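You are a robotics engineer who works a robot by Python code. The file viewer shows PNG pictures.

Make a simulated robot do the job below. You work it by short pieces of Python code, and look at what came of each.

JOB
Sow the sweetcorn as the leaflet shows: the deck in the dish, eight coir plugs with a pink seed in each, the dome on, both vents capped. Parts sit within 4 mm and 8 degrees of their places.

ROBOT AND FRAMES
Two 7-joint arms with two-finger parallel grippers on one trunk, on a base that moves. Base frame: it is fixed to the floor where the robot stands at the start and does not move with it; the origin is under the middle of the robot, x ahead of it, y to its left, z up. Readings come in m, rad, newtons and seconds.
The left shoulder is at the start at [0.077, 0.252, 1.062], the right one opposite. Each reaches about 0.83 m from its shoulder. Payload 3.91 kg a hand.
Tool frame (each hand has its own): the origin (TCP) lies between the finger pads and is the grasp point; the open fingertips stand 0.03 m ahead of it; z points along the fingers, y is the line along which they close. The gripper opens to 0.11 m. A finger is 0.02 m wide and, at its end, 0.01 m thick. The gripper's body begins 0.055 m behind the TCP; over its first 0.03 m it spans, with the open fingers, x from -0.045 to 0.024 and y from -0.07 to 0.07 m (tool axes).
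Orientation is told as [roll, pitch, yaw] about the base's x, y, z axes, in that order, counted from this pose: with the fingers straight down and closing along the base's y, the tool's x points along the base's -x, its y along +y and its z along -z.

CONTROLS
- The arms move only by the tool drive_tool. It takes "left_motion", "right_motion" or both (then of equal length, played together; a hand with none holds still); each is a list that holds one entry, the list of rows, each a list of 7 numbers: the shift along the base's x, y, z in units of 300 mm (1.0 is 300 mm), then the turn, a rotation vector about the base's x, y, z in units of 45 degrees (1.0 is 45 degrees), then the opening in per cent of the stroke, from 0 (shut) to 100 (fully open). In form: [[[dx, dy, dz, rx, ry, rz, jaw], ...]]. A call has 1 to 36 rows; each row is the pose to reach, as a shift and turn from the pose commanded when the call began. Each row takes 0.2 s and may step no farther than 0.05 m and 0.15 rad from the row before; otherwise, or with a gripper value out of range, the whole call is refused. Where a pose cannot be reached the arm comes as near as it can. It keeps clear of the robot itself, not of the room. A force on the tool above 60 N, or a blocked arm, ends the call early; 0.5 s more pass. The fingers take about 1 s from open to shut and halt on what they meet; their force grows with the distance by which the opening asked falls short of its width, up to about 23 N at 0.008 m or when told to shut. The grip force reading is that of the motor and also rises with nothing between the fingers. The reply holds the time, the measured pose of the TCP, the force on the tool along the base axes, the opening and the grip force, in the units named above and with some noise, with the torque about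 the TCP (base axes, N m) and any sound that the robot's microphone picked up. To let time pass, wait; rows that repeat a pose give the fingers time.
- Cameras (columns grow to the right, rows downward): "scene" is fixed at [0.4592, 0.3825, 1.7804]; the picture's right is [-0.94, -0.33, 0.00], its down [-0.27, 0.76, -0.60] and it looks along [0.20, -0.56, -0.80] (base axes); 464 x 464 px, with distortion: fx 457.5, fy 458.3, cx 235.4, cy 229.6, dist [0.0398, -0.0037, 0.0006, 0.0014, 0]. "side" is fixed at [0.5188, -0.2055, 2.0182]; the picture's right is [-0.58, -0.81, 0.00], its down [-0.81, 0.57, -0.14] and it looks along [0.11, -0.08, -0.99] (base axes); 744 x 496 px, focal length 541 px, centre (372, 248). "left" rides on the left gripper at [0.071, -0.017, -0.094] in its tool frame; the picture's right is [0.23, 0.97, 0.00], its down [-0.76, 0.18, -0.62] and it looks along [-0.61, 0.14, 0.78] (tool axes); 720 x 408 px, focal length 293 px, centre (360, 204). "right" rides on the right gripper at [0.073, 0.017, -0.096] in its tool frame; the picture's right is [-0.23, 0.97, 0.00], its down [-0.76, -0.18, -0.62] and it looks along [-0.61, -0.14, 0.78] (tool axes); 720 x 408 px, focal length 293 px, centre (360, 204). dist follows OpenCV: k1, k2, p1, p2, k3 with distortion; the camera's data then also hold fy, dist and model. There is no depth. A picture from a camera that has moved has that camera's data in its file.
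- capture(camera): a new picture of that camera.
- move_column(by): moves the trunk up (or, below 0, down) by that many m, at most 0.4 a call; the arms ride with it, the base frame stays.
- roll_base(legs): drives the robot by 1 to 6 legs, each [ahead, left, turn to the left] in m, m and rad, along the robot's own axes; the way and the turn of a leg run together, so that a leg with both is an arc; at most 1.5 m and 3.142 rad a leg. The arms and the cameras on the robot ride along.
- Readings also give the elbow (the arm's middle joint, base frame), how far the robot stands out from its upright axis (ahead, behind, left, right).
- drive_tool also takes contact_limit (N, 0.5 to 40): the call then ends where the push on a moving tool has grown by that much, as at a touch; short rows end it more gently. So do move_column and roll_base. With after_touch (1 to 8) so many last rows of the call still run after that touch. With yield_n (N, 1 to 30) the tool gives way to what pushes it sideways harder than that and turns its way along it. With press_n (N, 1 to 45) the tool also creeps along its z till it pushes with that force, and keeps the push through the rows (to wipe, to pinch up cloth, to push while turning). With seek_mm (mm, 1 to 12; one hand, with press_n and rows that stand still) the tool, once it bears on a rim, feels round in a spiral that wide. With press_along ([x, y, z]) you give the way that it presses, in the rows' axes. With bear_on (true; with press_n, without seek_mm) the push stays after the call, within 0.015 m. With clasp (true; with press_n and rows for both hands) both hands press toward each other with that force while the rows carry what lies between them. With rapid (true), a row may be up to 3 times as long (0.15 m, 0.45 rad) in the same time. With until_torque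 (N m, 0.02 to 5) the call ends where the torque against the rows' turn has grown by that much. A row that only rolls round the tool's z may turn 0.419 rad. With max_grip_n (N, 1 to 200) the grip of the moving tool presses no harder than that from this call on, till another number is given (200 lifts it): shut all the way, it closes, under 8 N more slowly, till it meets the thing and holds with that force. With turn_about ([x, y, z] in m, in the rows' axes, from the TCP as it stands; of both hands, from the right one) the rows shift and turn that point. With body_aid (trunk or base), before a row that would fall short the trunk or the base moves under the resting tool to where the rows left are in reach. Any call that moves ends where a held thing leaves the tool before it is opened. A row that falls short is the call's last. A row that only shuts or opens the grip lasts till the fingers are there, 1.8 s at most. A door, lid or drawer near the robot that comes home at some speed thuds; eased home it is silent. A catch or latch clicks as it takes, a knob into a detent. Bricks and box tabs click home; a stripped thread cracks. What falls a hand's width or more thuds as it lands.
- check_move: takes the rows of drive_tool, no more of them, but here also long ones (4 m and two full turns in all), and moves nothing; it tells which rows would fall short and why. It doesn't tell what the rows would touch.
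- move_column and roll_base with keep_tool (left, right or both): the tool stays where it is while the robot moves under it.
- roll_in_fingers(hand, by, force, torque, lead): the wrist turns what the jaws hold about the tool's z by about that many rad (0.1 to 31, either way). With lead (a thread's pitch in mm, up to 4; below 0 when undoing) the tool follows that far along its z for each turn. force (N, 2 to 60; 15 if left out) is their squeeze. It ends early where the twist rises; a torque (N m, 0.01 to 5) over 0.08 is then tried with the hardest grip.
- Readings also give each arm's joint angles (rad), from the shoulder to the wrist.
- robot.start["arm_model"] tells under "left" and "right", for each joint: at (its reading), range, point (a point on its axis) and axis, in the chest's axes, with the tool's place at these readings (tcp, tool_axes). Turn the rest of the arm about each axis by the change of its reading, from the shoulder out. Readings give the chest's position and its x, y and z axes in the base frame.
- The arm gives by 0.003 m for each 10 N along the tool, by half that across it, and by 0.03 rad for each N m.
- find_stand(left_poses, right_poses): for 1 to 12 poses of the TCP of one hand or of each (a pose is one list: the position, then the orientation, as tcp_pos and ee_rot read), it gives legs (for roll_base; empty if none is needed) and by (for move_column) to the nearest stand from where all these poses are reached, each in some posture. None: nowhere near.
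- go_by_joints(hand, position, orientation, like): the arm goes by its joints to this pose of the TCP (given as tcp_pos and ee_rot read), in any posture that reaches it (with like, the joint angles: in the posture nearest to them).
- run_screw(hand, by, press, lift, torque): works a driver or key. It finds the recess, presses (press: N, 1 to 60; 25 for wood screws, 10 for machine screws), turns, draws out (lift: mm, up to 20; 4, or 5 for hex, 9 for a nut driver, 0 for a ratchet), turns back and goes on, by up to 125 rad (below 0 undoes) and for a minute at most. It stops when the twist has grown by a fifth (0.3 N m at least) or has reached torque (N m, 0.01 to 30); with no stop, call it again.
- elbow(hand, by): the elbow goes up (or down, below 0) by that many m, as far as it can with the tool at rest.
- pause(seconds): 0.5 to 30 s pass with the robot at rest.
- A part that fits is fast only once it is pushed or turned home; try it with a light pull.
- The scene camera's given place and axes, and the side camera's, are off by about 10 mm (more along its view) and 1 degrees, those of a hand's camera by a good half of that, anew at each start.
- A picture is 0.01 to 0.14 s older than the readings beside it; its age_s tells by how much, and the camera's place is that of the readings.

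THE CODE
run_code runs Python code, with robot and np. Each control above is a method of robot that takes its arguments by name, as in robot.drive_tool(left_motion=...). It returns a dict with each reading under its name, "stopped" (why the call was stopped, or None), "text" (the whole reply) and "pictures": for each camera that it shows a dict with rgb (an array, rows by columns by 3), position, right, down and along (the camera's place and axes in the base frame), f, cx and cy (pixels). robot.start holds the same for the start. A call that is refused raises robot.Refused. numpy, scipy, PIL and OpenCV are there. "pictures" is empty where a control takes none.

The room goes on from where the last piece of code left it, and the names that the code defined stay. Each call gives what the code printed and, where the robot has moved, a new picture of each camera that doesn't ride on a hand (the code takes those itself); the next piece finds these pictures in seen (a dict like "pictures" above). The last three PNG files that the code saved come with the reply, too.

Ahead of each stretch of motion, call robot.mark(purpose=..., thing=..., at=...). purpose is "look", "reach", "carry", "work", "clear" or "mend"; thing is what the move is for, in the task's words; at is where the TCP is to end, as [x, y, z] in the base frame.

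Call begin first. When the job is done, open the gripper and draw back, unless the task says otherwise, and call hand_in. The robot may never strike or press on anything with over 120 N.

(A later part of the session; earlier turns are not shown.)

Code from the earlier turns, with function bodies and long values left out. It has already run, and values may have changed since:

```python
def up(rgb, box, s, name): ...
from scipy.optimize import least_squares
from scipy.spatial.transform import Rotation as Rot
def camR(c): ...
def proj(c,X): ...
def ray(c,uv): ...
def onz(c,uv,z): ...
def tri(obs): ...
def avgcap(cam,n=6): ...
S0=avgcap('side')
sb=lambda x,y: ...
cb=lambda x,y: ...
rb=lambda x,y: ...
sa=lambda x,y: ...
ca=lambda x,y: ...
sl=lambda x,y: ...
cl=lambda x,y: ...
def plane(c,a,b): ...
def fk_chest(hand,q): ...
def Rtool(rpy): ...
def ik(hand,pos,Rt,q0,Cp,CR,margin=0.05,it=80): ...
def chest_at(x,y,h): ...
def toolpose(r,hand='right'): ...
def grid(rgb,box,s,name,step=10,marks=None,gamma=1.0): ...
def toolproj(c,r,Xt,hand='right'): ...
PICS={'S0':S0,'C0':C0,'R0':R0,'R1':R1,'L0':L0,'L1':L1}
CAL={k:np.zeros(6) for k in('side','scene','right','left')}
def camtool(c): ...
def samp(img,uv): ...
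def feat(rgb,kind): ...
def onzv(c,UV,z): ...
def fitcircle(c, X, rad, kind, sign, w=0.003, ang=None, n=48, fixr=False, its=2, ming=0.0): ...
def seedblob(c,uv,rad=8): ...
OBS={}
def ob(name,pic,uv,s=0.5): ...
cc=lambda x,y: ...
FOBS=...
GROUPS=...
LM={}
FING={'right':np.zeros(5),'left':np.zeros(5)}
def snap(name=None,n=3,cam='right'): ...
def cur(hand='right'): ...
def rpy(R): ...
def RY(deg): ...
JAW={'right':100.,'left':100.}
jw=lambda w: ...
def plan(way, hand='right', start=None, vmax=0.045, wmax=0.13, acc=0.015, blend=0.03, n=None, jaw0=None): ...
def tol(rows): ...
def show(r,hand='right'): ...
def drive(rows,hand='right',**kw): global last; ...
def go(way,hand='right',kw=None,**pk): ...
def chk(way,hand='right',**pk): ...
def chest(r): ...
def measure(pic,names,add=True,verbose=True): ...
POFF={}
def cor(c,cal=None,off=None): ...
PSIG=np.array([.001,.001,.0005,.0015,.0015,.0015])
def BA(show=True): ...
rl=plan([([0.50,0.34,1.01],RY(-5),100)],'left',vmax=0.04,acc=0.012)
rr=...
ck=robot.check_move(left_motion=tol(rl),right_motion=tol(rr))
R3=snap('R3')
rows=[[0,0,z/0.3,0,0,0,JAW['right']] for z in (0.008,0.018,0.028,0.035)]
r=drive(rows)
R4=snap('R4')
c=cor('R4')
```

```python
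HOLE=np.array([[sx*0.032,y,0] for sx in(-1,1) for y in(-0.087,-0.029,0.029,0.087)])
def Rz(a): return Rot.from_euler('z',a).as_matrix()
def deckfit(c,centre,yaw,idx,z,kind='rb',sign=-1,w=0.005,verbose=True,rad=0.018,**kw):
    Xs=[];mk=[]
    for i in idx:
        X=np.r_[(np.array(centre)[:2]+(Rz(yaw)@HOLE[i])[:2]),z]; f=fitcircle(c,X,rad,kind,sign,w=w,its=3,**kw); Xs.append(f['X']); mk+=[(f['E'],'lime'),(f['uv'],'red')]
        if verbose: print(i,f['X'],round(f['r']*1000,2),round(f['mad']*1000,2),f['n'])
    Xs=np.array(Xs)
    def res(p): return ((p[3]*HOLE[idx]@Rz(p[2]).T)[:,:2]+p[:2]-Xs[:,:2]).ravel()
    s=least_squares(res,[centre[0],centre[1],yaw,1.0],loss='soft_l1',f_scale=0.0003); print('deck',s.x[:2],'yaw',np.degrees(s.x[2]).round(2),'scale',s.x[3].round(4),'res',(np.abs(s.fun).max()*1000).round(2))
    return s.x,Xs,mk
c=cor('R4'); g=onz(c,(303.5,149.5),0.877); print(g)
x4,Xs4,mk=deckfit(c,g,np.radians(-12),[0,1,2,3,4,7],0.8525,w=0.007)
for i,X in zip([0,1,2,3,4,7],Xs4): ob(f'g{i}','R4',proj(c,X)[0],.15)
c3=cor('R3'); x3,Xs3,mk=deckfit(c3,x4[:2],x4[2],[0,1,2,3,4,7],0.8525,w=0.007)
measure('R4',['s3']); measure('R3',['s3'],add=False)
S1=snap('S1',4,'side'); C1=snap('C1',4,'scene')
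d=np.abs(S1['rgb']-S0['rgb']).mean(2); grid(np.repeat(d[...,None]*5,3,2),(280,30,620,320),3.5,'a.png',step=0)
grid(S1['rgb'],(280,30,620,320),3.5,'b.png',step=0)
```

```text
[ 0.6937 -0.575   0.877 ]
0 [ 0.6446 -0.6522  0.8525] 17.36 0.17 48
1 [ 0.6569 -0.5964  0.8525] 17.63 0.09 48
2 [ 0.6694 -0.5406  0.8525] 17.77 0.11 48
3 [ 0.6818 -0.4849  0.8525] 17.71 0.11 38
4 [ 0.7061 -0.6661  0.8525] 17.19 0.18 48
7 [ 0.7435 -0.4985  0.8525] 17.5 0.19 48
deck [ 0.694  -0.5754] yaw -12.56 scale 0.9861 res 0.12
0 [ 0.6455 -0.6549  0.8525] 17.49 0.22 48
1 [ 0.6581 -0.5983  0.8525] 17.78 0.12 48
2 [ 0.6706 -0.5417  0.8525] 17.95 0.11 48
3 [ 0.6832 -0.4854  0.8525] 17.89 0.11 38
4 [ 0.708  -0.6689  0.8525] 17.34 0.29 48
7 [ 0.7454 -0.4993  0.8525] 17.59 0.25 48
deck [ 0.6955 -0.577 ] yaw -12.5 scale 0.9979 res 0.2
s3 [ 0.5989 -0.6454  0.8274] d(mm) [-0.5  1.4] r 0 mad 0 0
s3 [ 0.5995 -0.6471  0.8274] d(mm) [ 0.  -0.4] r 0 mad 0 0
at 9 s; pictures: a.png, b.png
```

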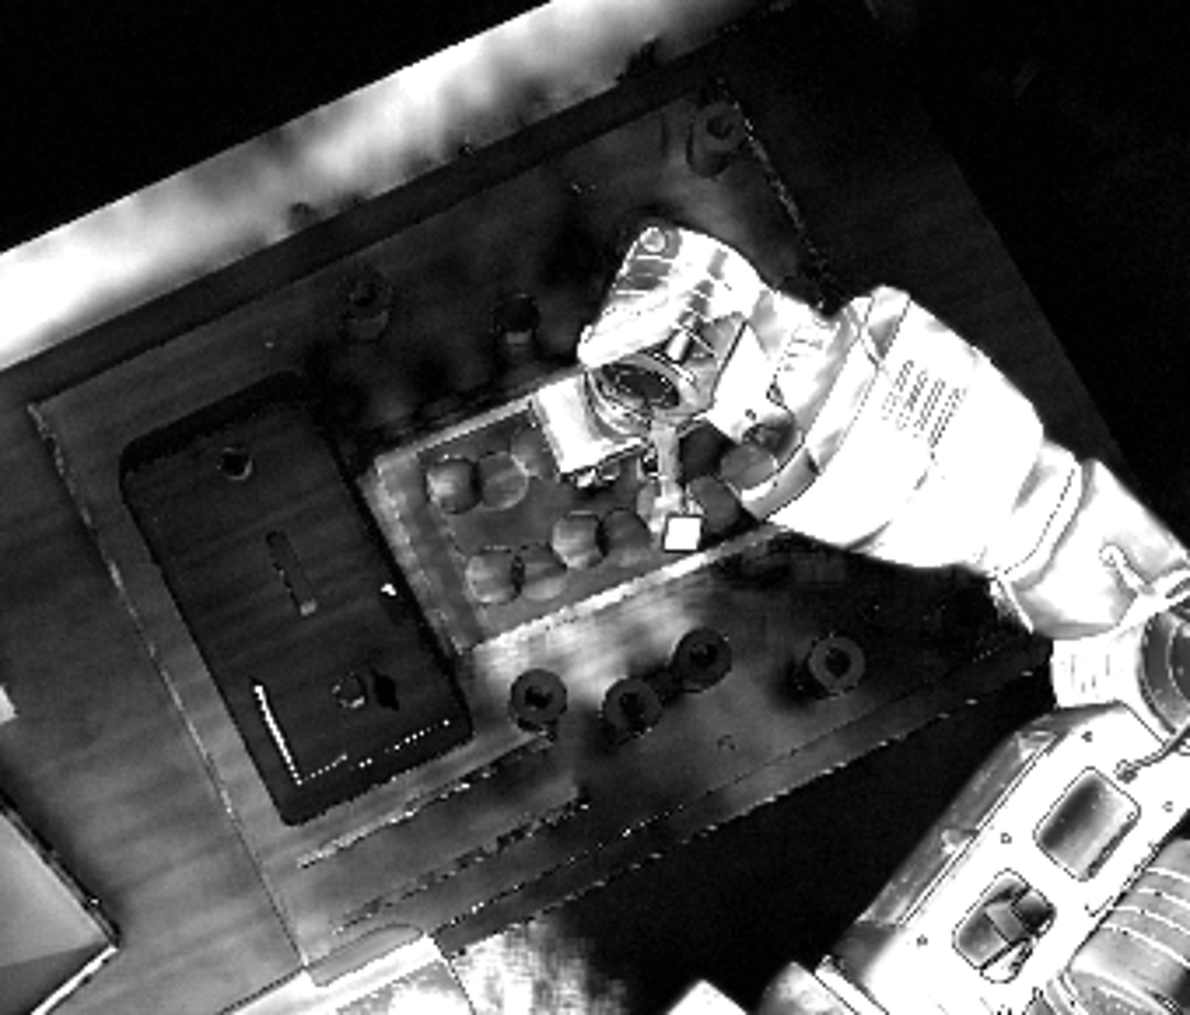

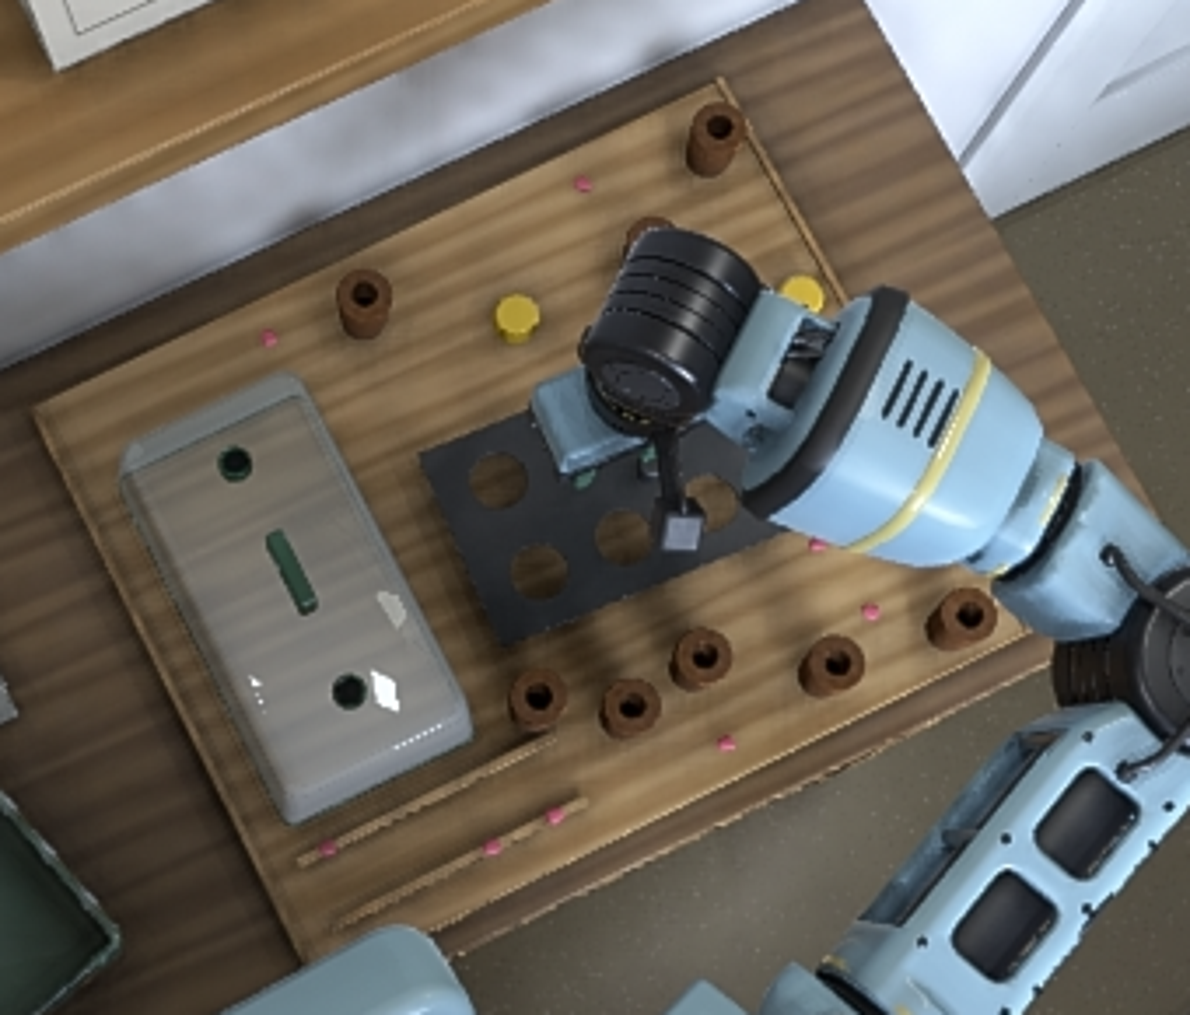

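```python
for i,X in zip([0,1,2,3,4,7],Xs3): ob(f'g{i}','R3',proj(c3,X)[0],.15)
measure('R3',['s3'],verbose=False)
FOBS+=[('R3',(0.01,-0.01705,0.03),(314.9,161.0)),('R3',(0.01,0.01705,0.03),(385.4,145.1)),('R3',(-0.01,-0.01705,0.03),(326.2,192.3))]
GROUPS['hole']+=[f'g{i}' for i in range(8)]
for i,X in zip([0,1,2,3,4,7],Xs3): LM[f'g{i}']=X.copy()
import inspect
def extra(X,names):
    out=[]
    for pre in ('g','k','m'):
        for a,b in((0,3),(4,7),(0,4),(3,7),(0,7),(3,4),(0,2),(1,3)):
            if f'{pre}{a}' in names and f'{pre}{b}' in names:
                D=lambda p: np.linalg.norm(X[names.index(f'{p}{a}')]-X[names.index(f'{p}{b}')])
                out.append((D(pre)-D('h'))/0.0002)
    return np.array(out)
FSIG=np.array([.0007,.0005,.003,.001,.002])
def BA(show=True):
    names=[k for k in OBS if len(OBS[k])>=2]
    for k in names:
        if k not in LM: LM[k]=tri([(cor(p),uv) for p,(uv,s) in OBS[k].items()])[0]
    cams=list(CAL); bypic={}
    for i,k in enumerate(names):
        for p,(uv,s) in OBS[k].items(): bypic.setdefault(p,[]).append((i,uv,s))
    bypic={p:(np.array([a for a,b,c in v]),np.array([b for a,b,c in v]),np.array([c for a,b,c in v])) for p,v in bypic.items()}
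    hp=[p for p in bypic if PICS[p]['cam'] in('left','right')]; o0=34+6*len(hp)
    tp={p:camtool(p) for p in set(f[0] for f in FOBS)}
    def res(x,detail=False):
        cal={c:x[6*i:6*i+6] for i,c in enumerate(cams)}; fg={'right':x[24:29],'left':x[29:34]}; X=x[o0:].reshape(-1,3); out=[]; det={}
        off={p:x[34+6*i:40+6*i] for i,p in enumerate(hp)}
        for p,(idx,uv,s) in bypic.items():
            e=proj(cor(p,cal,off.get(p,False)),X[idx])-uv; out.append((e/s[:,None]).ravel())
            if detail: det[p]=[(names[i],np.round(a,1).tolist()) for i,a in zip(idx,e)]
        cf={p:cor(p,cal,False) for p in tp}
        for p,Xt,uv in FOBS:
            f=fg[PICS[p]['cam']]; Xt=np.array(Xt)+f[:3]+np.array([np.sign(Xt[0])*f[3],np.sign(Xt[1])*f[4],0])
            e=proj(cf[p],tp[p][1]@Xt+tp[p][0])[0]-uv; out.append(e/0.4)
            if detail: det.setdefault('F'+p,[]).append(np.round(e,1).tolist())
        for c in cams: out.append(cal[c]/(np.array([.008,.008,.012,.012,.012,.012]) if c in('side','scene') else np.array([.004,.004,.005,.007,.007,.007])))
        for h in fg: out.append(fg[h]/FSIG)
        for p in hp: out.append(off[p]/PSIG)
        for g,ms in GROUPS.items():
            z=np.array([X[names.index(m),2] for m in ms if m in names])
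            if len(z)>1: out.append((z-z.mean())/0.0003)
        out.append(extra(X,names))
        return det if detail else np.concatenate(out)
    x0=np.r_[np.concatenate([CAL[c] for c in cams]),FING['right'],FING['left'],np.concatenate([POFF.get(p,np.zeros(6)) for p in hp]),np.concatenate([LM[k] for k in names])]
    s=least_squares(res,x0,loss='soft_l1',f_scale=2.0,x_scale=0.001,max_nfev=25)
    for i,c in enumerate(cams): CAL[c]=s.x[6*i:6*i+6].copy()
    FING['right']=s.x[24:29].copy(); FING['left']=s.x[29:34].copy()
    for i,p in enumerate(hp): POFF[p]=s.x[34+6*i:40+6*i].copy()
    for i,k in enumerate(names): LM[k]=s.x[o0+3*i:o0+3+3*i].copy()
    sd=np.sqrt(np.diag(np.linalg.pinv(s.jac.T@s.jac)))
    print('cost',s.cost,len(s.fun))
    for i,c in enumerate(cams): print(c,(CAL[c]*1000).round(1),'+-',np.round(sd[6*i:6*i+6]*1000,1))
    print('finger',(FING['right']*1000).round(2),'+-',np.round(sd[24:29]*1000,1))
    for p in hp: print(p,(POFF[p]*1000).round(1))
    if show:
        for i,k in enumerate(names):
            if show is True or k in show: print(k,LM[k],np.round(sd[o0+3*i:o0+3+3*i]*1000,1))
    return res(s.x,True)
PSIG=np.array([.001,.001,.001,.0015,.0015,.0015])
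det=BA(['knob','h0','h3','h7','g0','g7','p1','s3','dk3','dFL','dBR'])
for k in('R3','R4','FR1','FR3'): print(k,det[k])
print('pitch',np.linalg.norm(LM['h0']-LM['h3'])/3,np.linalg.norm(LM['h0']-LM['h4']))
G=(LM['g0']+LM['g3']+LM['g4']+LM['g7'])/4; print(G)
for pic in('R3','R4'):
    c=cor(pic); A=np.linspace(0,6.28,40); mk=[]
    for z,col in((0.0245,'red'),(0.0295,'lime')): mk.append((proj(c,G+np.stack([0.0085*np.cos(A),0.0085*np.sin(A),z+0*A],1)),col))
    grid(PICS[pic]['rgb'],(270,115,345,195),12,pic+'.png',marks=mk,gamma=0.6)
```

```text
cost 54.28730742187153 439
side [ 2.9 -5.1  6.2 -6.6  5.8  5. ] +- [4.9 4.8 3.  4.1 4.  1.9]
scene [-3.1  3.  -8.5 -1.7 14.7  8.8] +- [3.6 3.7 3.4 2.8 2.8 2.1]
right [ 2.5 -2.3 -1.1 -9.1 -3.  -8.1] +- [0.6 1.5 1.8 2.7 2.4 1.5]
left [-1.2  1.4 -9.5 -1.5  6.5  5. ] +- [1.  1.7 3.  4.9 4.8 2.4]
finger [ 0.03  0.08  0.78 -0.22  0.57] +- [0.7 0.5 2.2 0.1 0.2]
R1 [ 0.5  0.4 -0.  -0.2 -0.5  0.4]
R2 [-0.4 -0.6 -1.4  0.1  0.7 -0.3]
R0 [-1.   0.6  0.3  0.4  0.2 -0.1]
R4 [ 0.7 -0.2  1.4 -0.9 -0.3  0.1]
R3 [-0.2  0.4 -0.4  1.1 -0.  -0. ]
L1 [ 0.5 -0.7  0.3 -0.7 -0.4 -0.2]
L0 [-0.3  0.1 -0.1 -0.1  0.3  0.5]
s3 [ 0.5985 -0.6471  0.8263] [1.  1.  2.5]
p1 [ 0.8905 -0.4967  0.8674] [1.4 1.  2.5]
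knob [ 0.7098 -0.5528  0.8748] [1.2 0.9 3.1]
dk3 [ 0.6153 -0.6623  0.8531] [1.  1.1 2.5]
h0 [ 0.6592 -0.6305  0.8515] [0.9 0.9 2.4]
h3 [ 0.6967 -0.4602  0.8514] [0.9 0.7 2.4]
h7 [ 0.7594 -0.4739  0.8515] [1.  0.8 2.4]
dFL [0.6138 0.1243 0.8614] [1.5 1.2 3. ]
dBR [ 0.7857 -0.1227  0.8614] [1.7 1.5 3. ]
g0 [ 0.6449 -0.6547  0.8514] [0.9 0.9 2.4]
g7 [ 0.7454 -0.4983  0.8514] [1.  0.8 2.4]
R3 [('s3', [-0.3, 0.2]), ('g0', [0.1, -0.0]), ('g1', [0.0, -0.0]), ('g2', [-0.0, 0.0]), ('g3', [-0.0, 0.0]), ('g4', [-0.1, -0.1]), ('g7', [0.1, 0.0])]
R4 [('s3', [0.4, -0.2]), ('g0', [-0.1, -0.0]), ('g1', [-0.0, 0.0]), ('g2', [0.0, -0.0]), ('g3', [0.0, -0.0]), ('g4', [0.1, 0.1]), ('g7', [-0.1, -0.0])]
FR1 [[0.0, -0.4], [0.1, 0.2], [0.2, 0.3], [-0.0, -0.3]]
FR3 [[-0.5, -0.2], [-0.1, 0.3], [0.2, 0.0]]
pitch 0.05814659296914892 0.06422598844835344
[ 0.6951 -0.5765  0.8514]
at 9 s; pictures: R3.png, R4.png
```

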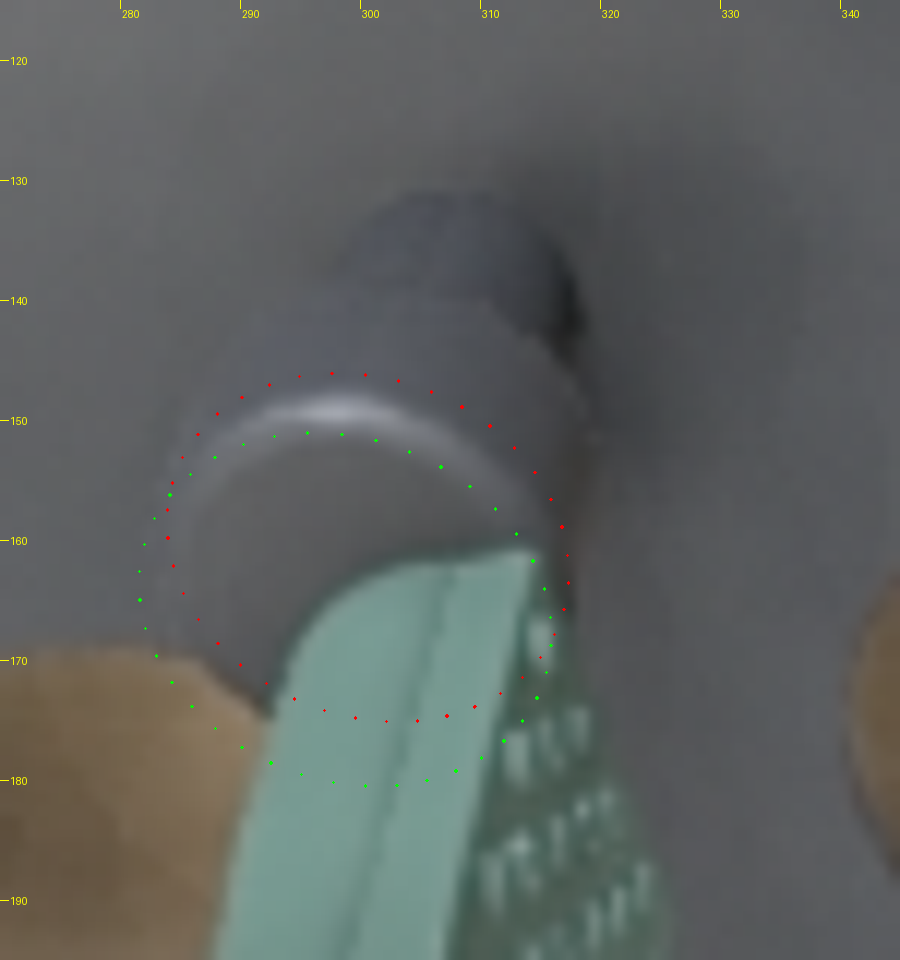

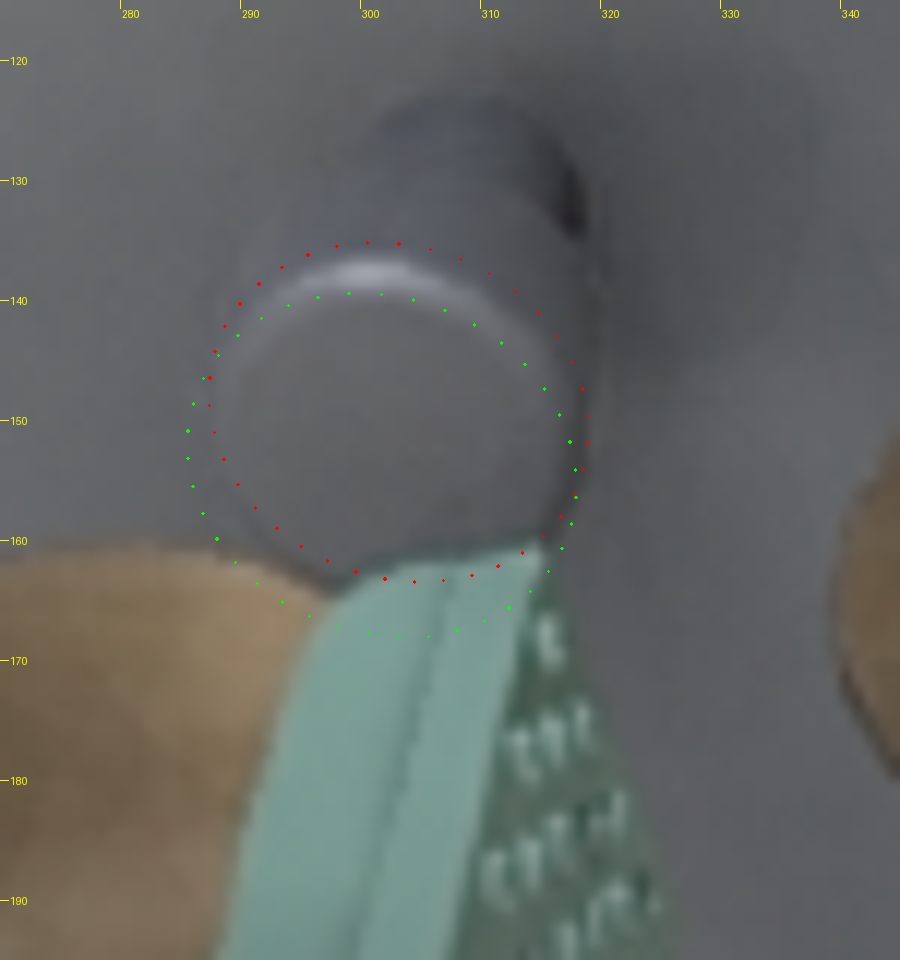

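```python
p0,R0_=cur(); off=POFF['R4'][:3]
tg=np.array([G[0],G[1],0.8925])-off
robot.mark(purpose='mend',thing='deck',at=[float(a) for a in tg])
r=go([([tg[0],tg[1],p0[2]],RY(-12.55),jw(0.04)),(tg,None,jw(0.04))],vmax=0.008,acc=0.003,blend=0.008,kw=dict(contact_limit=6))
R5=snap('R5'); c=cor('R5')
x5,Xs5,mk=deckfit(c,G,np.radians(-12.5),[0,1,2,4,7],0.8514,w=0.005)
grid(R5['rgb'],(0,0,720,408),2,'a.png',step=50,marks=mk,gamma=0.8)
```

```text
t=11.9 stop=None cam-tcp=[ 0.6966 -0.5778  0.8937] rpy=[ -0.16   0.04 -12.79] read=[0.6951, -0.5758, 0.8938] F=[0.1, -0.2, 0.2] M=[0.03, -0.02, -0.02] w=0.0397 g=0.0 q=[1.573, 1.714, -1.0, 1.923, 1.644, -1.557, 0.635] el=[0.4039, -0.6713, 1.086] chest=[0.2909, -0.0968, 1.0706]
   >> right joints allow a turn about the tool's z of: [2.269, -3.491]
0 [ 0.6454 -0.6568  0.8514] 17.81 0.21 48
1 [ 0.6582 -0.5994  0.8514] 18.15 0.1 48
2 [ 0.671  -0.5421  0.8514] 18.24 0.11 48
4 [ 0.7082 -0.6715  0.8514] 17.24 0.26 48
7 [ 0.7472 -0.4989  0.8514] 17.7 0.33 48
deck [ 0.6962 -0.5779] yaw -12.69 scale 1.0143 res 0.33
at 12 s; pictures: scene, side, a.png
```

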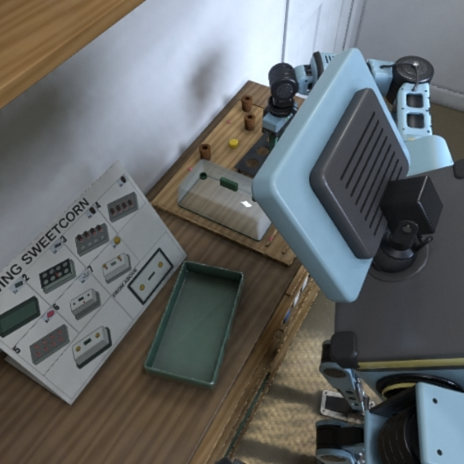

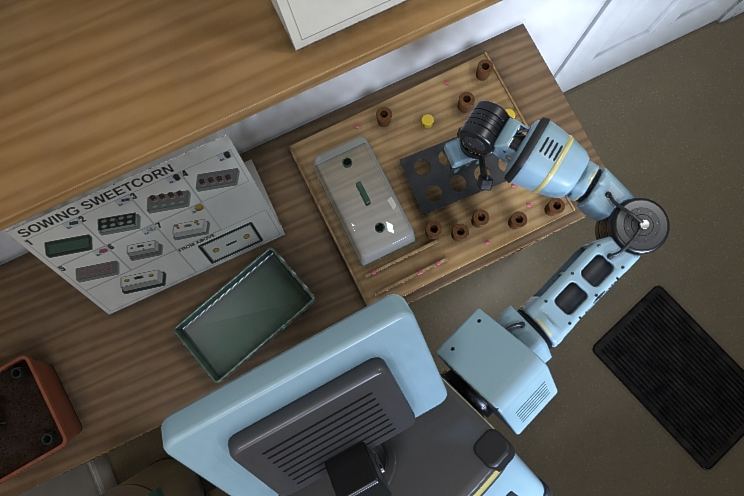

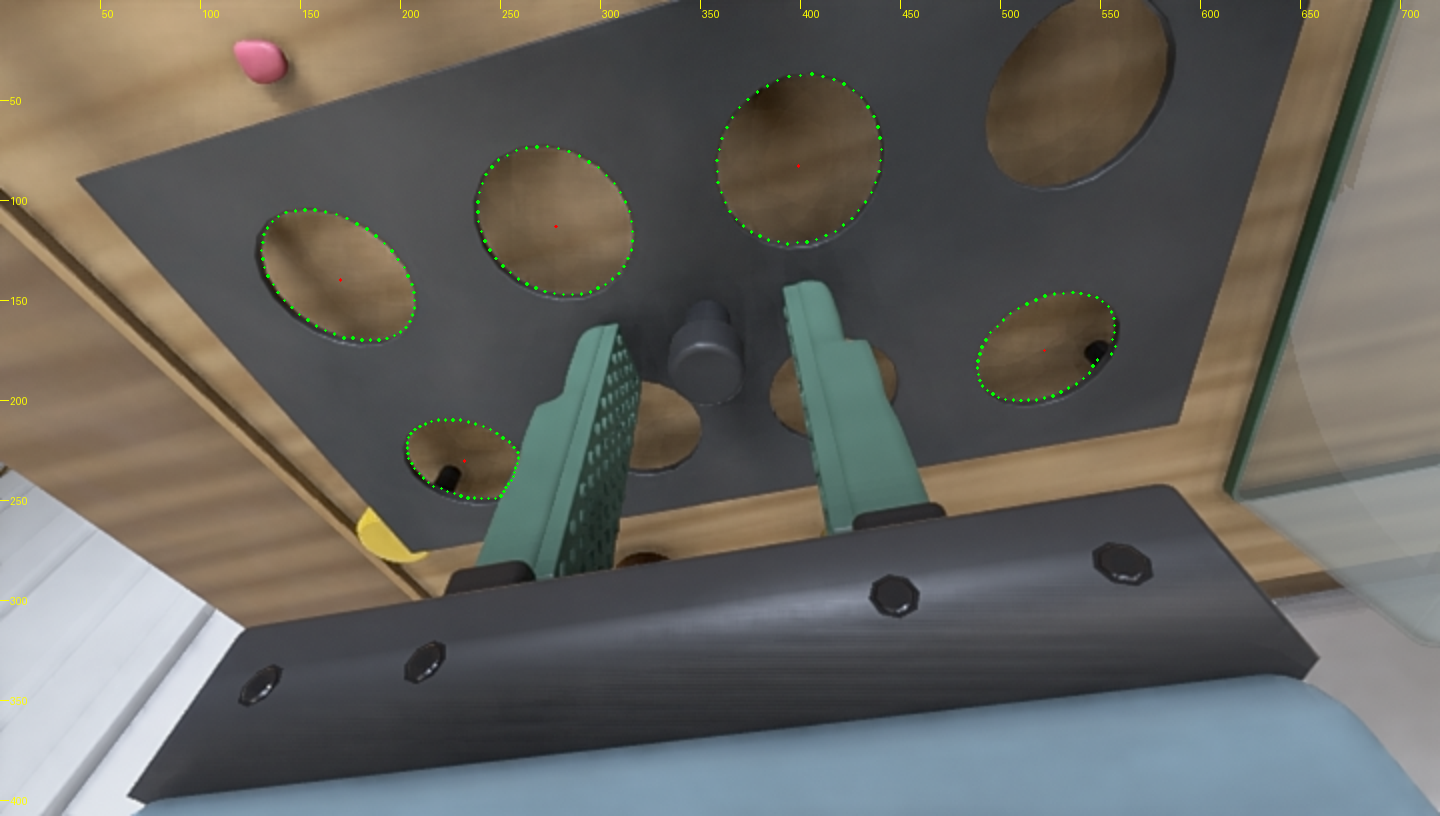

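```python
p,R=cur()
robot.mark(purpose='reach',thing='deck',at=[float(a) for a in p])
r=drive([[0,0,0,0,0,0,0]])
R6=snap('R6'); c=cor('R6')
x6,Xs6,mk=deckfit(c,G,np.radians(-12.5),[0,1,2,3,4,7],0.8520,w=0.005)
grid(R6['rgb'],(0,0,720,408),2,'a.png',step=50,marks=mk,gamma=0.8)
```

```text
t=12.4 stop=None cam-tcp=[ 0.6966 -0.5777  0.8936] rpy=[ -0.16   0.04 -12.79] read=[0.6951, -0.5757, 0.8937] F=[0.4, 0.2, 0.5] M=[0.0, -0.03, 0.01] w=0.0167 g=23.0 q=[1.573, 1.714, -1.0, 1.923, 1.644, -1.557, 0.635] el=[0.4039, -0.6713, 1.086] chest=[0.2909, -0.0968, 1.0706]
   >> right joints allow a turn about the tool's z of: [2.269, -3.491]
0 [ 0.6453 -0.6563  0.852 ] 17.72 0.2 48
1 [ 0.6581 -0.5992  0.852 ] 18.06 0.11 48
2 [ 0.6708 -0.5422  0.852 ] 18.14 0.13 48
3 [ 0.6838 -0.4853  0.852 ] 17.83 0.15 46
4 [ 0.7085 -0.6707  0.852 ] 17.61 0.29 48
7 [ 0.7466 -0.499   0.852 ] 17.66 0.32 48
deck [ 0.696  -0.5778] yaw -12.61 scale 1.0091 res 0.2
at 12 s; pictures: scene, side, a.png
```

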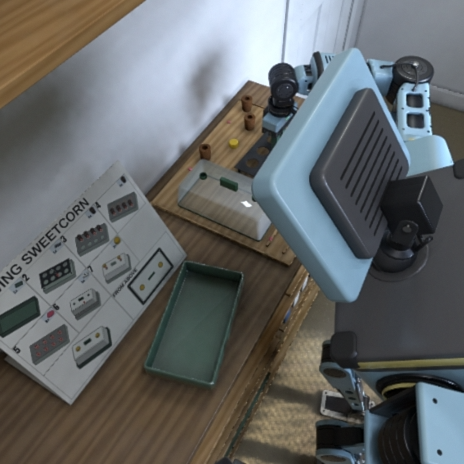

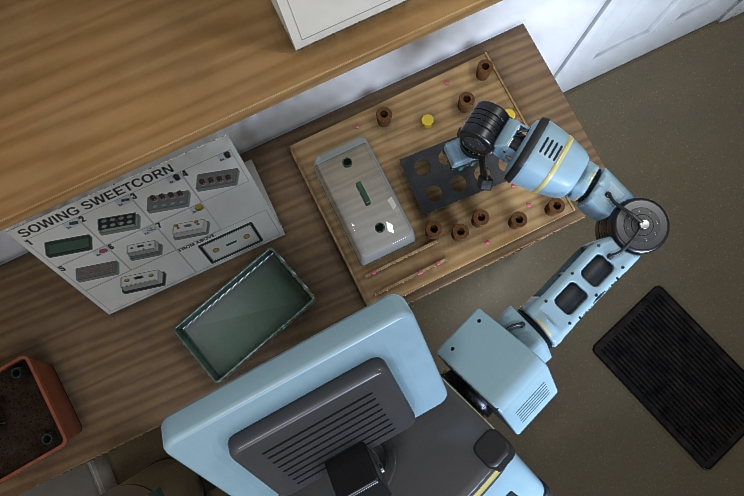

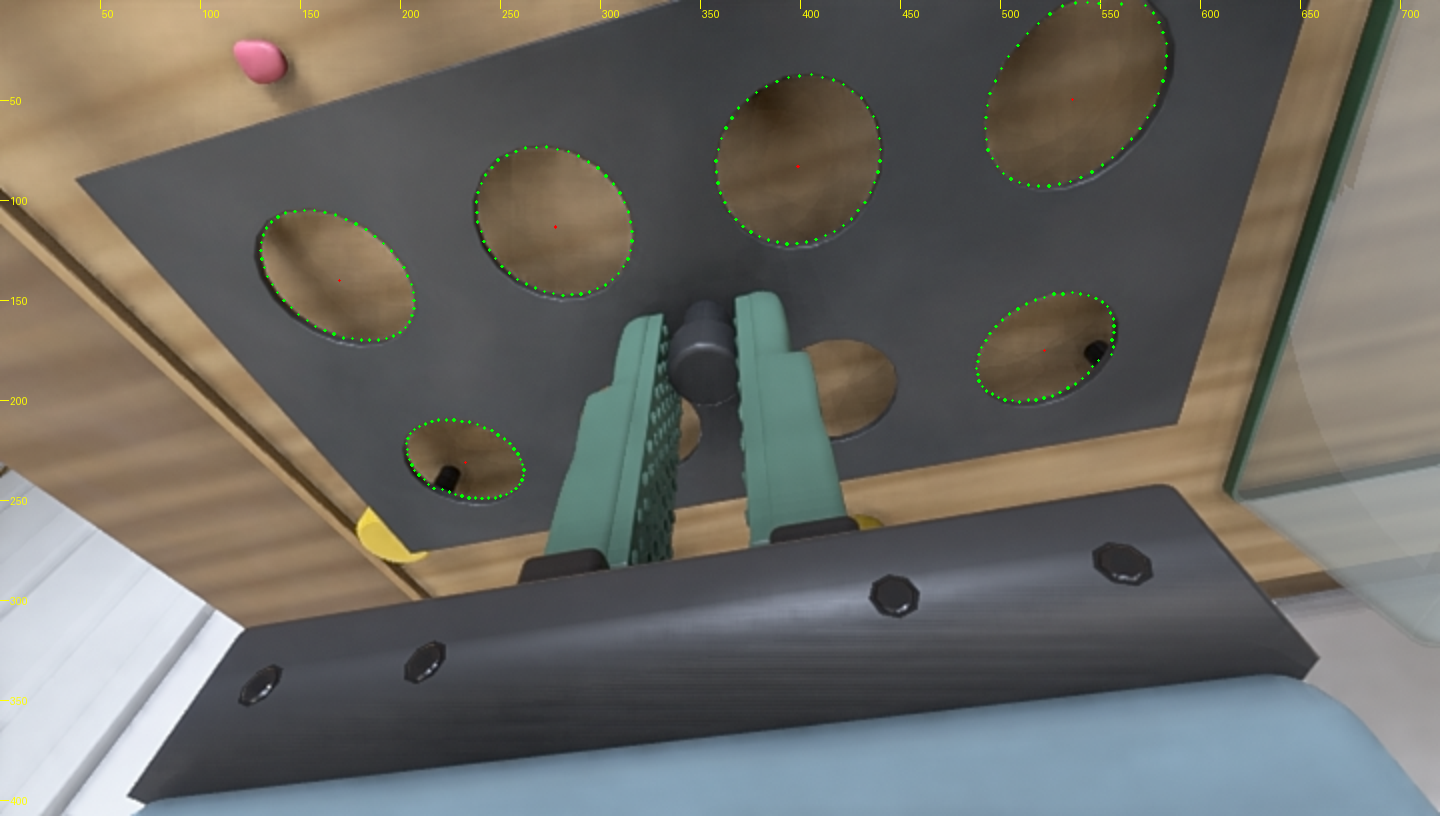

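```python
DC=np.mean([LM[k] for k in('dFL','dBL','dBR','dFR')],0); print(DC)
p,R=cur()
way=[([p[0],p[1],1.025],None,0),([0.70,-0.07,1.025],RY(6.2),0),([DC[0]+0.0005,DC[1],0.947],RY(6.2),0)]
rows=plan(way,vmax=0.04,acc=0.007,blend=[0.04,0.07]); ck=robot.check_move(right_motion=tol(rows)); print(len(rows),ck['text']); assert 'every row' in ck['text']
robot.mark(purpose='carry',thing='deck',at=[float(DC[0]),float(DC[1]),0.89])
r=drive(rows)
R7=snap('R7'); S2=snap('S2',6,'side'); C2=snap('C2',6,'scene')
grid(R7['rgb'],(0,0,720,408),2,'a.png',step=50,gamma=0.7)
grid(S2['rgb'],(150,220,350,410),5,'b.png',step=20,gamma=0.7)
grid(C2['rgb'],(120,230,280,410),6,'c.png',step=20,gamma=0.7)
```

```text
[0.7003 0.0009 0.8614]
24 right hand would fall short: row 17, 18, 19, 20, 21, 22, 23, 24 (row 17: joint 2 at its end (1 is at the shoulder); short by 0.014 m and 0.017 rad; another posture of the arm reaches the last pose; with body_aid the robot looks for a place from which the rows are in reach)
Traceback (most recent call last):
  File "code26", line 4, in <module>
    rows=plan(way,vmax=0.04,acc=0.007,blend=[0.04,0.07]); ck=robot.check_move(right_motion=tol(rows)); print(len(rows),ck['text']); assert 'every row' in ck['text']
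                                                                                                                                           ^^^^^^^^^^^^^^^^^^^^^^^^^
AssertionError
at 12 s; pictures: scene, side
```

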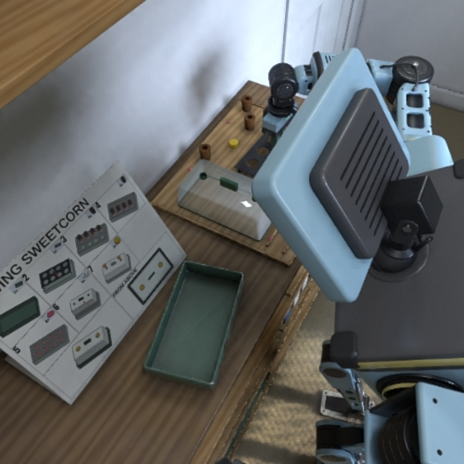

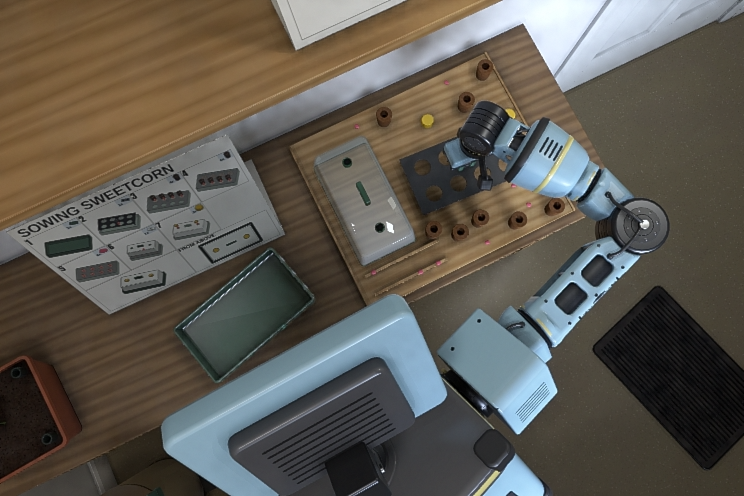

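```python
def ok(rows,hand='right'):
    t=robot.check_move(**{hand+'_motion':tol(rows)})['text']; return ('every row' in t),t
for dx,dy,z1,z2 in [(0.015,0.025,0.93,1.025),(0.025,0.03,0.93,1.025),(0.04,0.03,0.94,1.025),(0.04,0.03,0.94,1.015),(0.02,0.03,0.96,1.015),(0.0,0.03,0.96,1.015),(0.05,0.04,0.96,1.015)]:
    way=[([p[0],p[1],0.91],None,0),([p[0]+dx,p[1]+dy,z1],None,0),([p[0]+dx,p[1]+dy+0.02,z2],None,0),([0.70,-0.07,z2],RY(6.2),0),([DC[0]+0.0005,DC[1],0.947],RY(6.2),0)]
    rows=plan(way,vmax=0.04,acc=0.007,blend=[0.015,0.02,0.04,0.07]); print(dx,dy,z1,z2,len(rows),ok(rows)[1][:130])
```

```text
0.015 0.025 0.93 1.025 23 every row is in reach
0.025 0.03 0.93 1.025 23 every row is in reach
0.04 0.03 0.94 1.025 23 every row is in reach
0.04 0.03 0.94 1.015 23 every row is in reach
0.02 0.03 0.96 1.015 23 every row is in reach
0.0 0.03 0.96 1.015 22 every row is in reach
0.05 0.04 0.96 1.015 23 every row is in reach
at 12 s; pictures: scene, side
```

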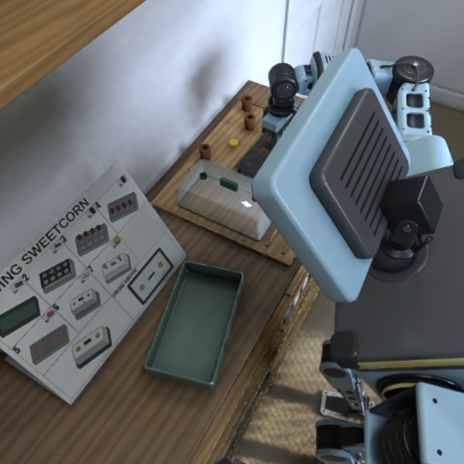

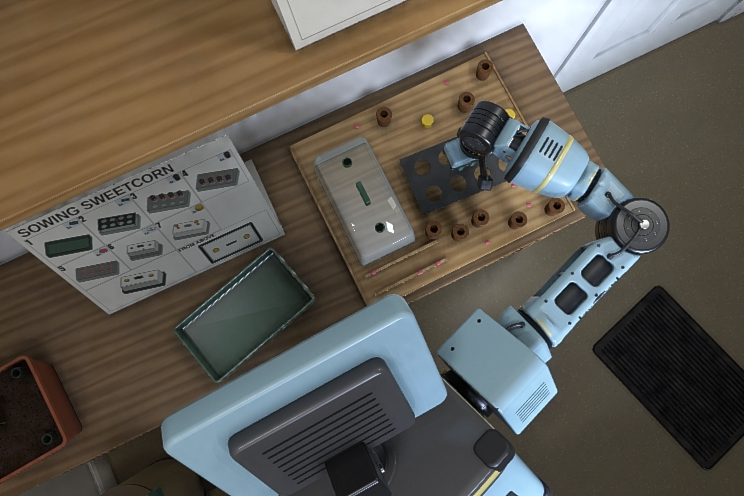

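```python
way=[([p[0],p[1],0.91],None,0),([p[0]+0.028,p[1]+0.018,0.945],None,0),([p[0]+0.032,p[1]+0.04,1.022],None,0),([0.70,-0.07,1.022],RY(6.2),0),([DC[0]+0.0005,DC[1],0.948],RY(6.2),0)]
rows=plan(way,vmax=0.038,acc=0.006,blend=[0.015,0.02,0.035,0.07]); k_,t_=ok(rows); print(len(rows),t_); assert k_
robot.mark(purpose='carry',thing='deck',at=[float(DC[0]),float(DC[1]),0.89])
r=drive(rows)
R7=snap('R7'); S2=snap('S2',6,'side'); C2=snap('C2',6,'scene')
grid(R7['rgb'],(0,0,720,408),2,'a.png',step=50,gamma=0.7)
grid(S2['rgb'],(150,220,350,410),5,'b.png',step=20,gamma=0.7)
grid(C2['rgb'],(120,230,280,410),6,'c.png',step=20,gamma=0.7)
```

```text
25 every row is in reach
t=18.2 stop=None cam-tcp=[ 0.7006 -0.0001  0.9487] rpy=[0.28 0.22 6.3 ] read=[0.6999, 0.0013, 0.9486] F=[-0.3, -0.4, -1.0] M=[0.01, -0.02, -0.02] w=0.0167 g=23.0 q=[2.271, 0.164, -1.506, 1.58, 1.709, -1.651, 1.497] el=[0.6815, -0.3062, 1.1093] chest=[0.2905, -0.0961, 1.0724]
   >> right joints allow a turn about the tool's z of: [1.571, -4.363]
at 18 s; pictures: scene, side, a.png, b.png, c.png
```

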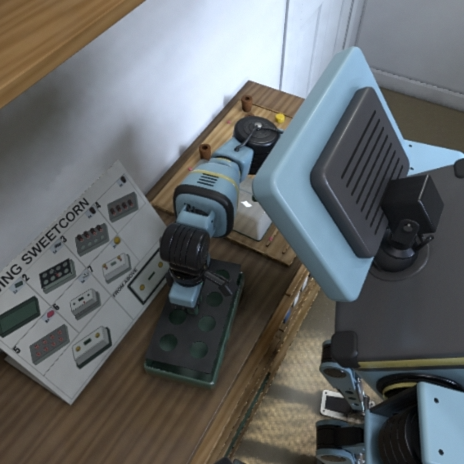

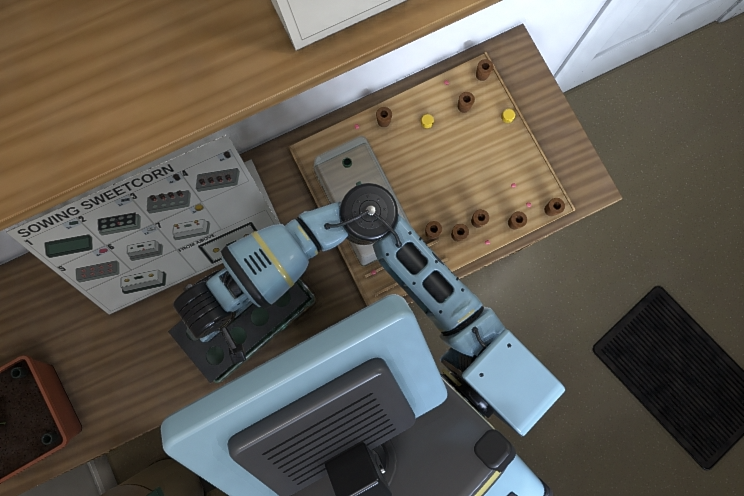

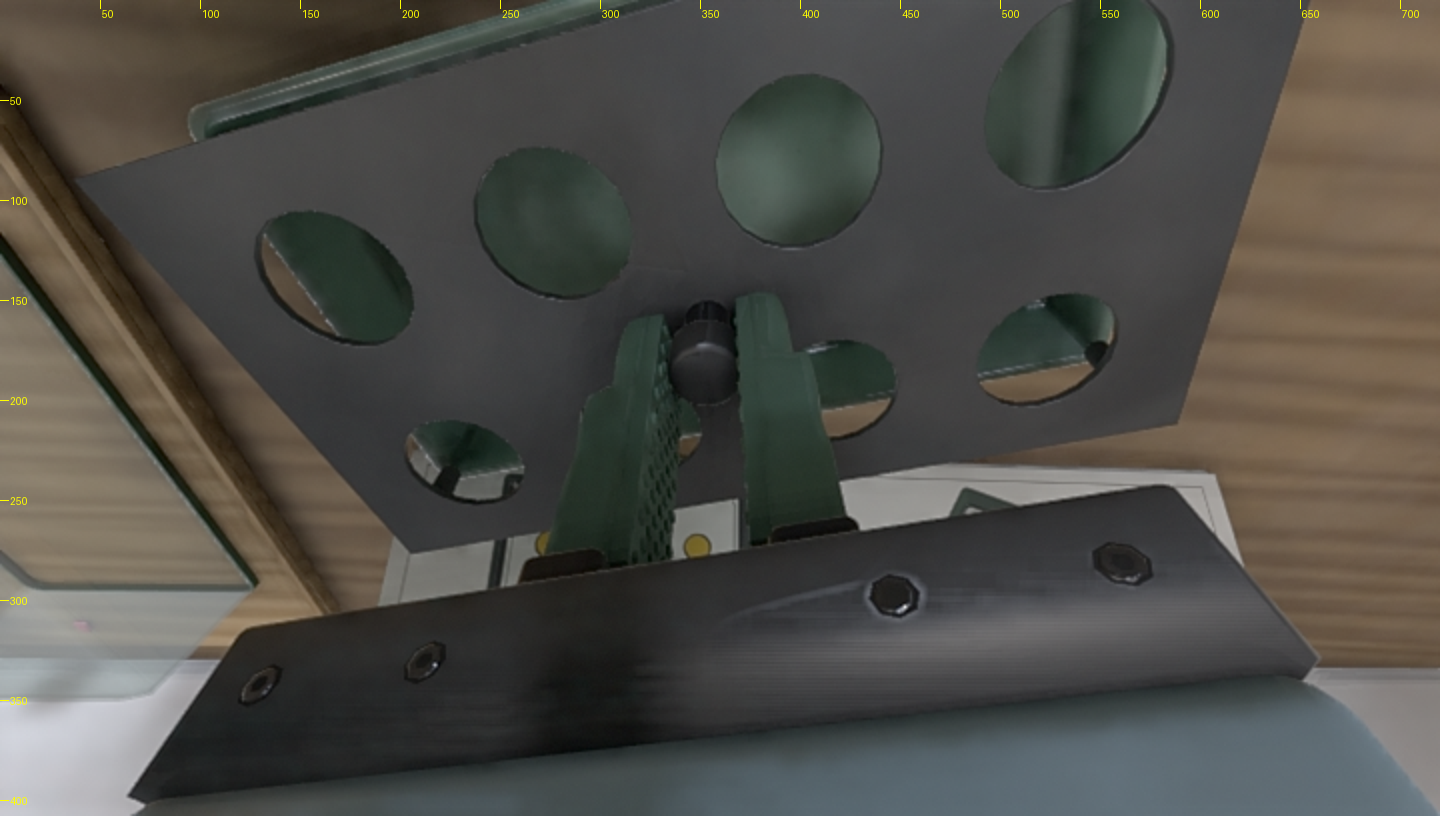

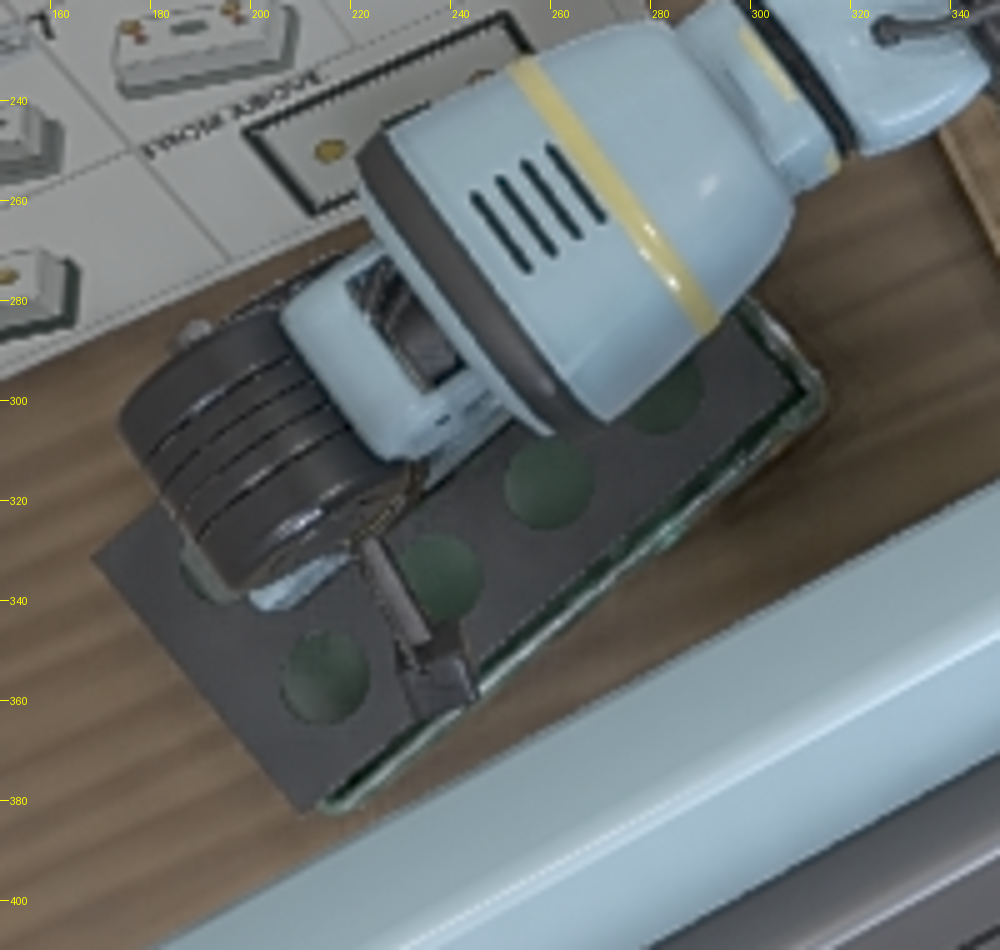

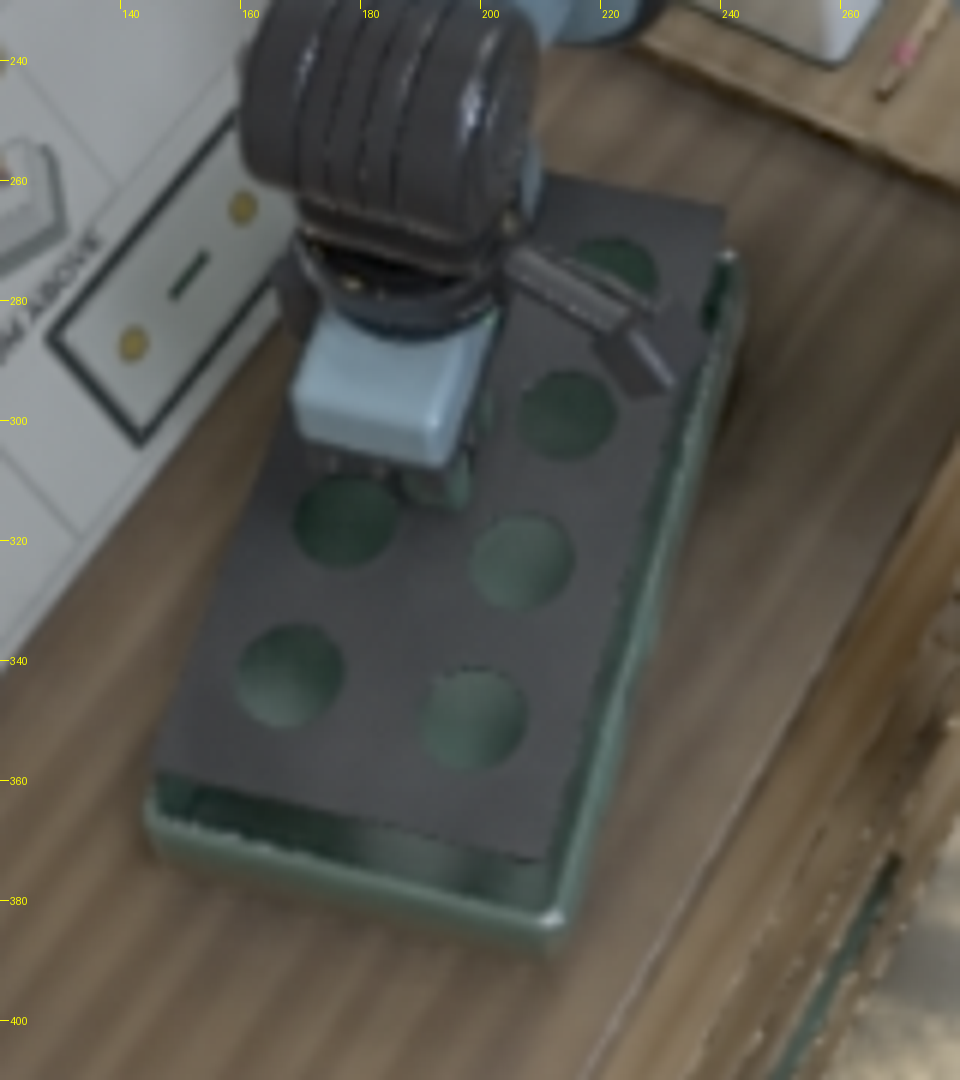

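```python
def rect(cx,cy,yaw,a,b,z,n=60):
    t=np.linspace(-1,1,n); P=np.vstack([np.c_[np.full(n,-a),b*t],np.c_[np.full(n,a),b*t],np.c_[a*t,np.full(n,-b)],np.c_[a*t,np.full(n,b)]])
    return np.c_[P,np.zeros(len(P))]@Rz(yaw).T+[cx,cy,z]
c=cor('R7'); dyaw=np.radians(6.4)
mk=[(proj(c,rect(DC[0],DC[1],dyaw,0.0735,0.1335,DC[2],120)),'red'),(proj(c,rect(DC[0],DC[1],dyaw,0.0705,0.1305,DC[2],120)),'yellow')]
grid(R7['rgb'],(80,0,340,260),5,'a.png',step=20,marks=mk,gamma=0.6)
grid(R7['rgb'],(380,0,620,240),5,'b.png',step=20,marks=mk,gamma=0.6)
p6,R6_=camtool('R6'); p7,R7_=camtool('R7')
zt=0.852+0.0009
x6b,_,_=deckfit(cor('R6'),x6[:2],x6[2],[0,1,2,3,4,7],zt,verbose=False)
dk_t=R6_.T@(np.r_[x6b[:2],zt]-p6); print('deck in tool',dk_t,'yaw rel',np.degrees(x6b[2]-rpy(R6_)[2]))
Dk=R7_@dk_t+p7; print(Dk,np.degrees(rpy(R7_)[2]+x6b[2]-rpy(R6_)[2]))
for pic,uv in(('S2',(150+90/5,220+558/5)),('S2',(150+301/5,220+813/5)),('S2',(150+800/5,220+392/5)),('C2',(120+724/6,230+208/6)),('C2',(120+547/6,230+866/6)),('C2',(120+152/6,230+768/6))):
    X=onz(cor(pic),uv,Dk[2]+0.001); print(pic,(Rz(dyaw).T@(X-DC))*1000)
```

```text
deck [ 0.6956 -0.5775] yaw -12.61 scale 1.0025 res 0.19
deck in tool [0.001  0.     0.0407] yaw rel 0.1764790272977379
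[0.6994 0.     0.908 ] 6.472908689389136
S2 [ 67.6377 129.0352  47.6409]
S2 [-66.9874 128.4095  47.6409]
S2 [ -71.7541 -129.3398   47.6409]
C2 [ -67.0128 -126.0803   47.6409]
C2 [-70.3287 129.3649  47.6409]
C2 [ 64.6873 129.2686  47.6409]
at 18 s; pictures: a.png, b.png
```

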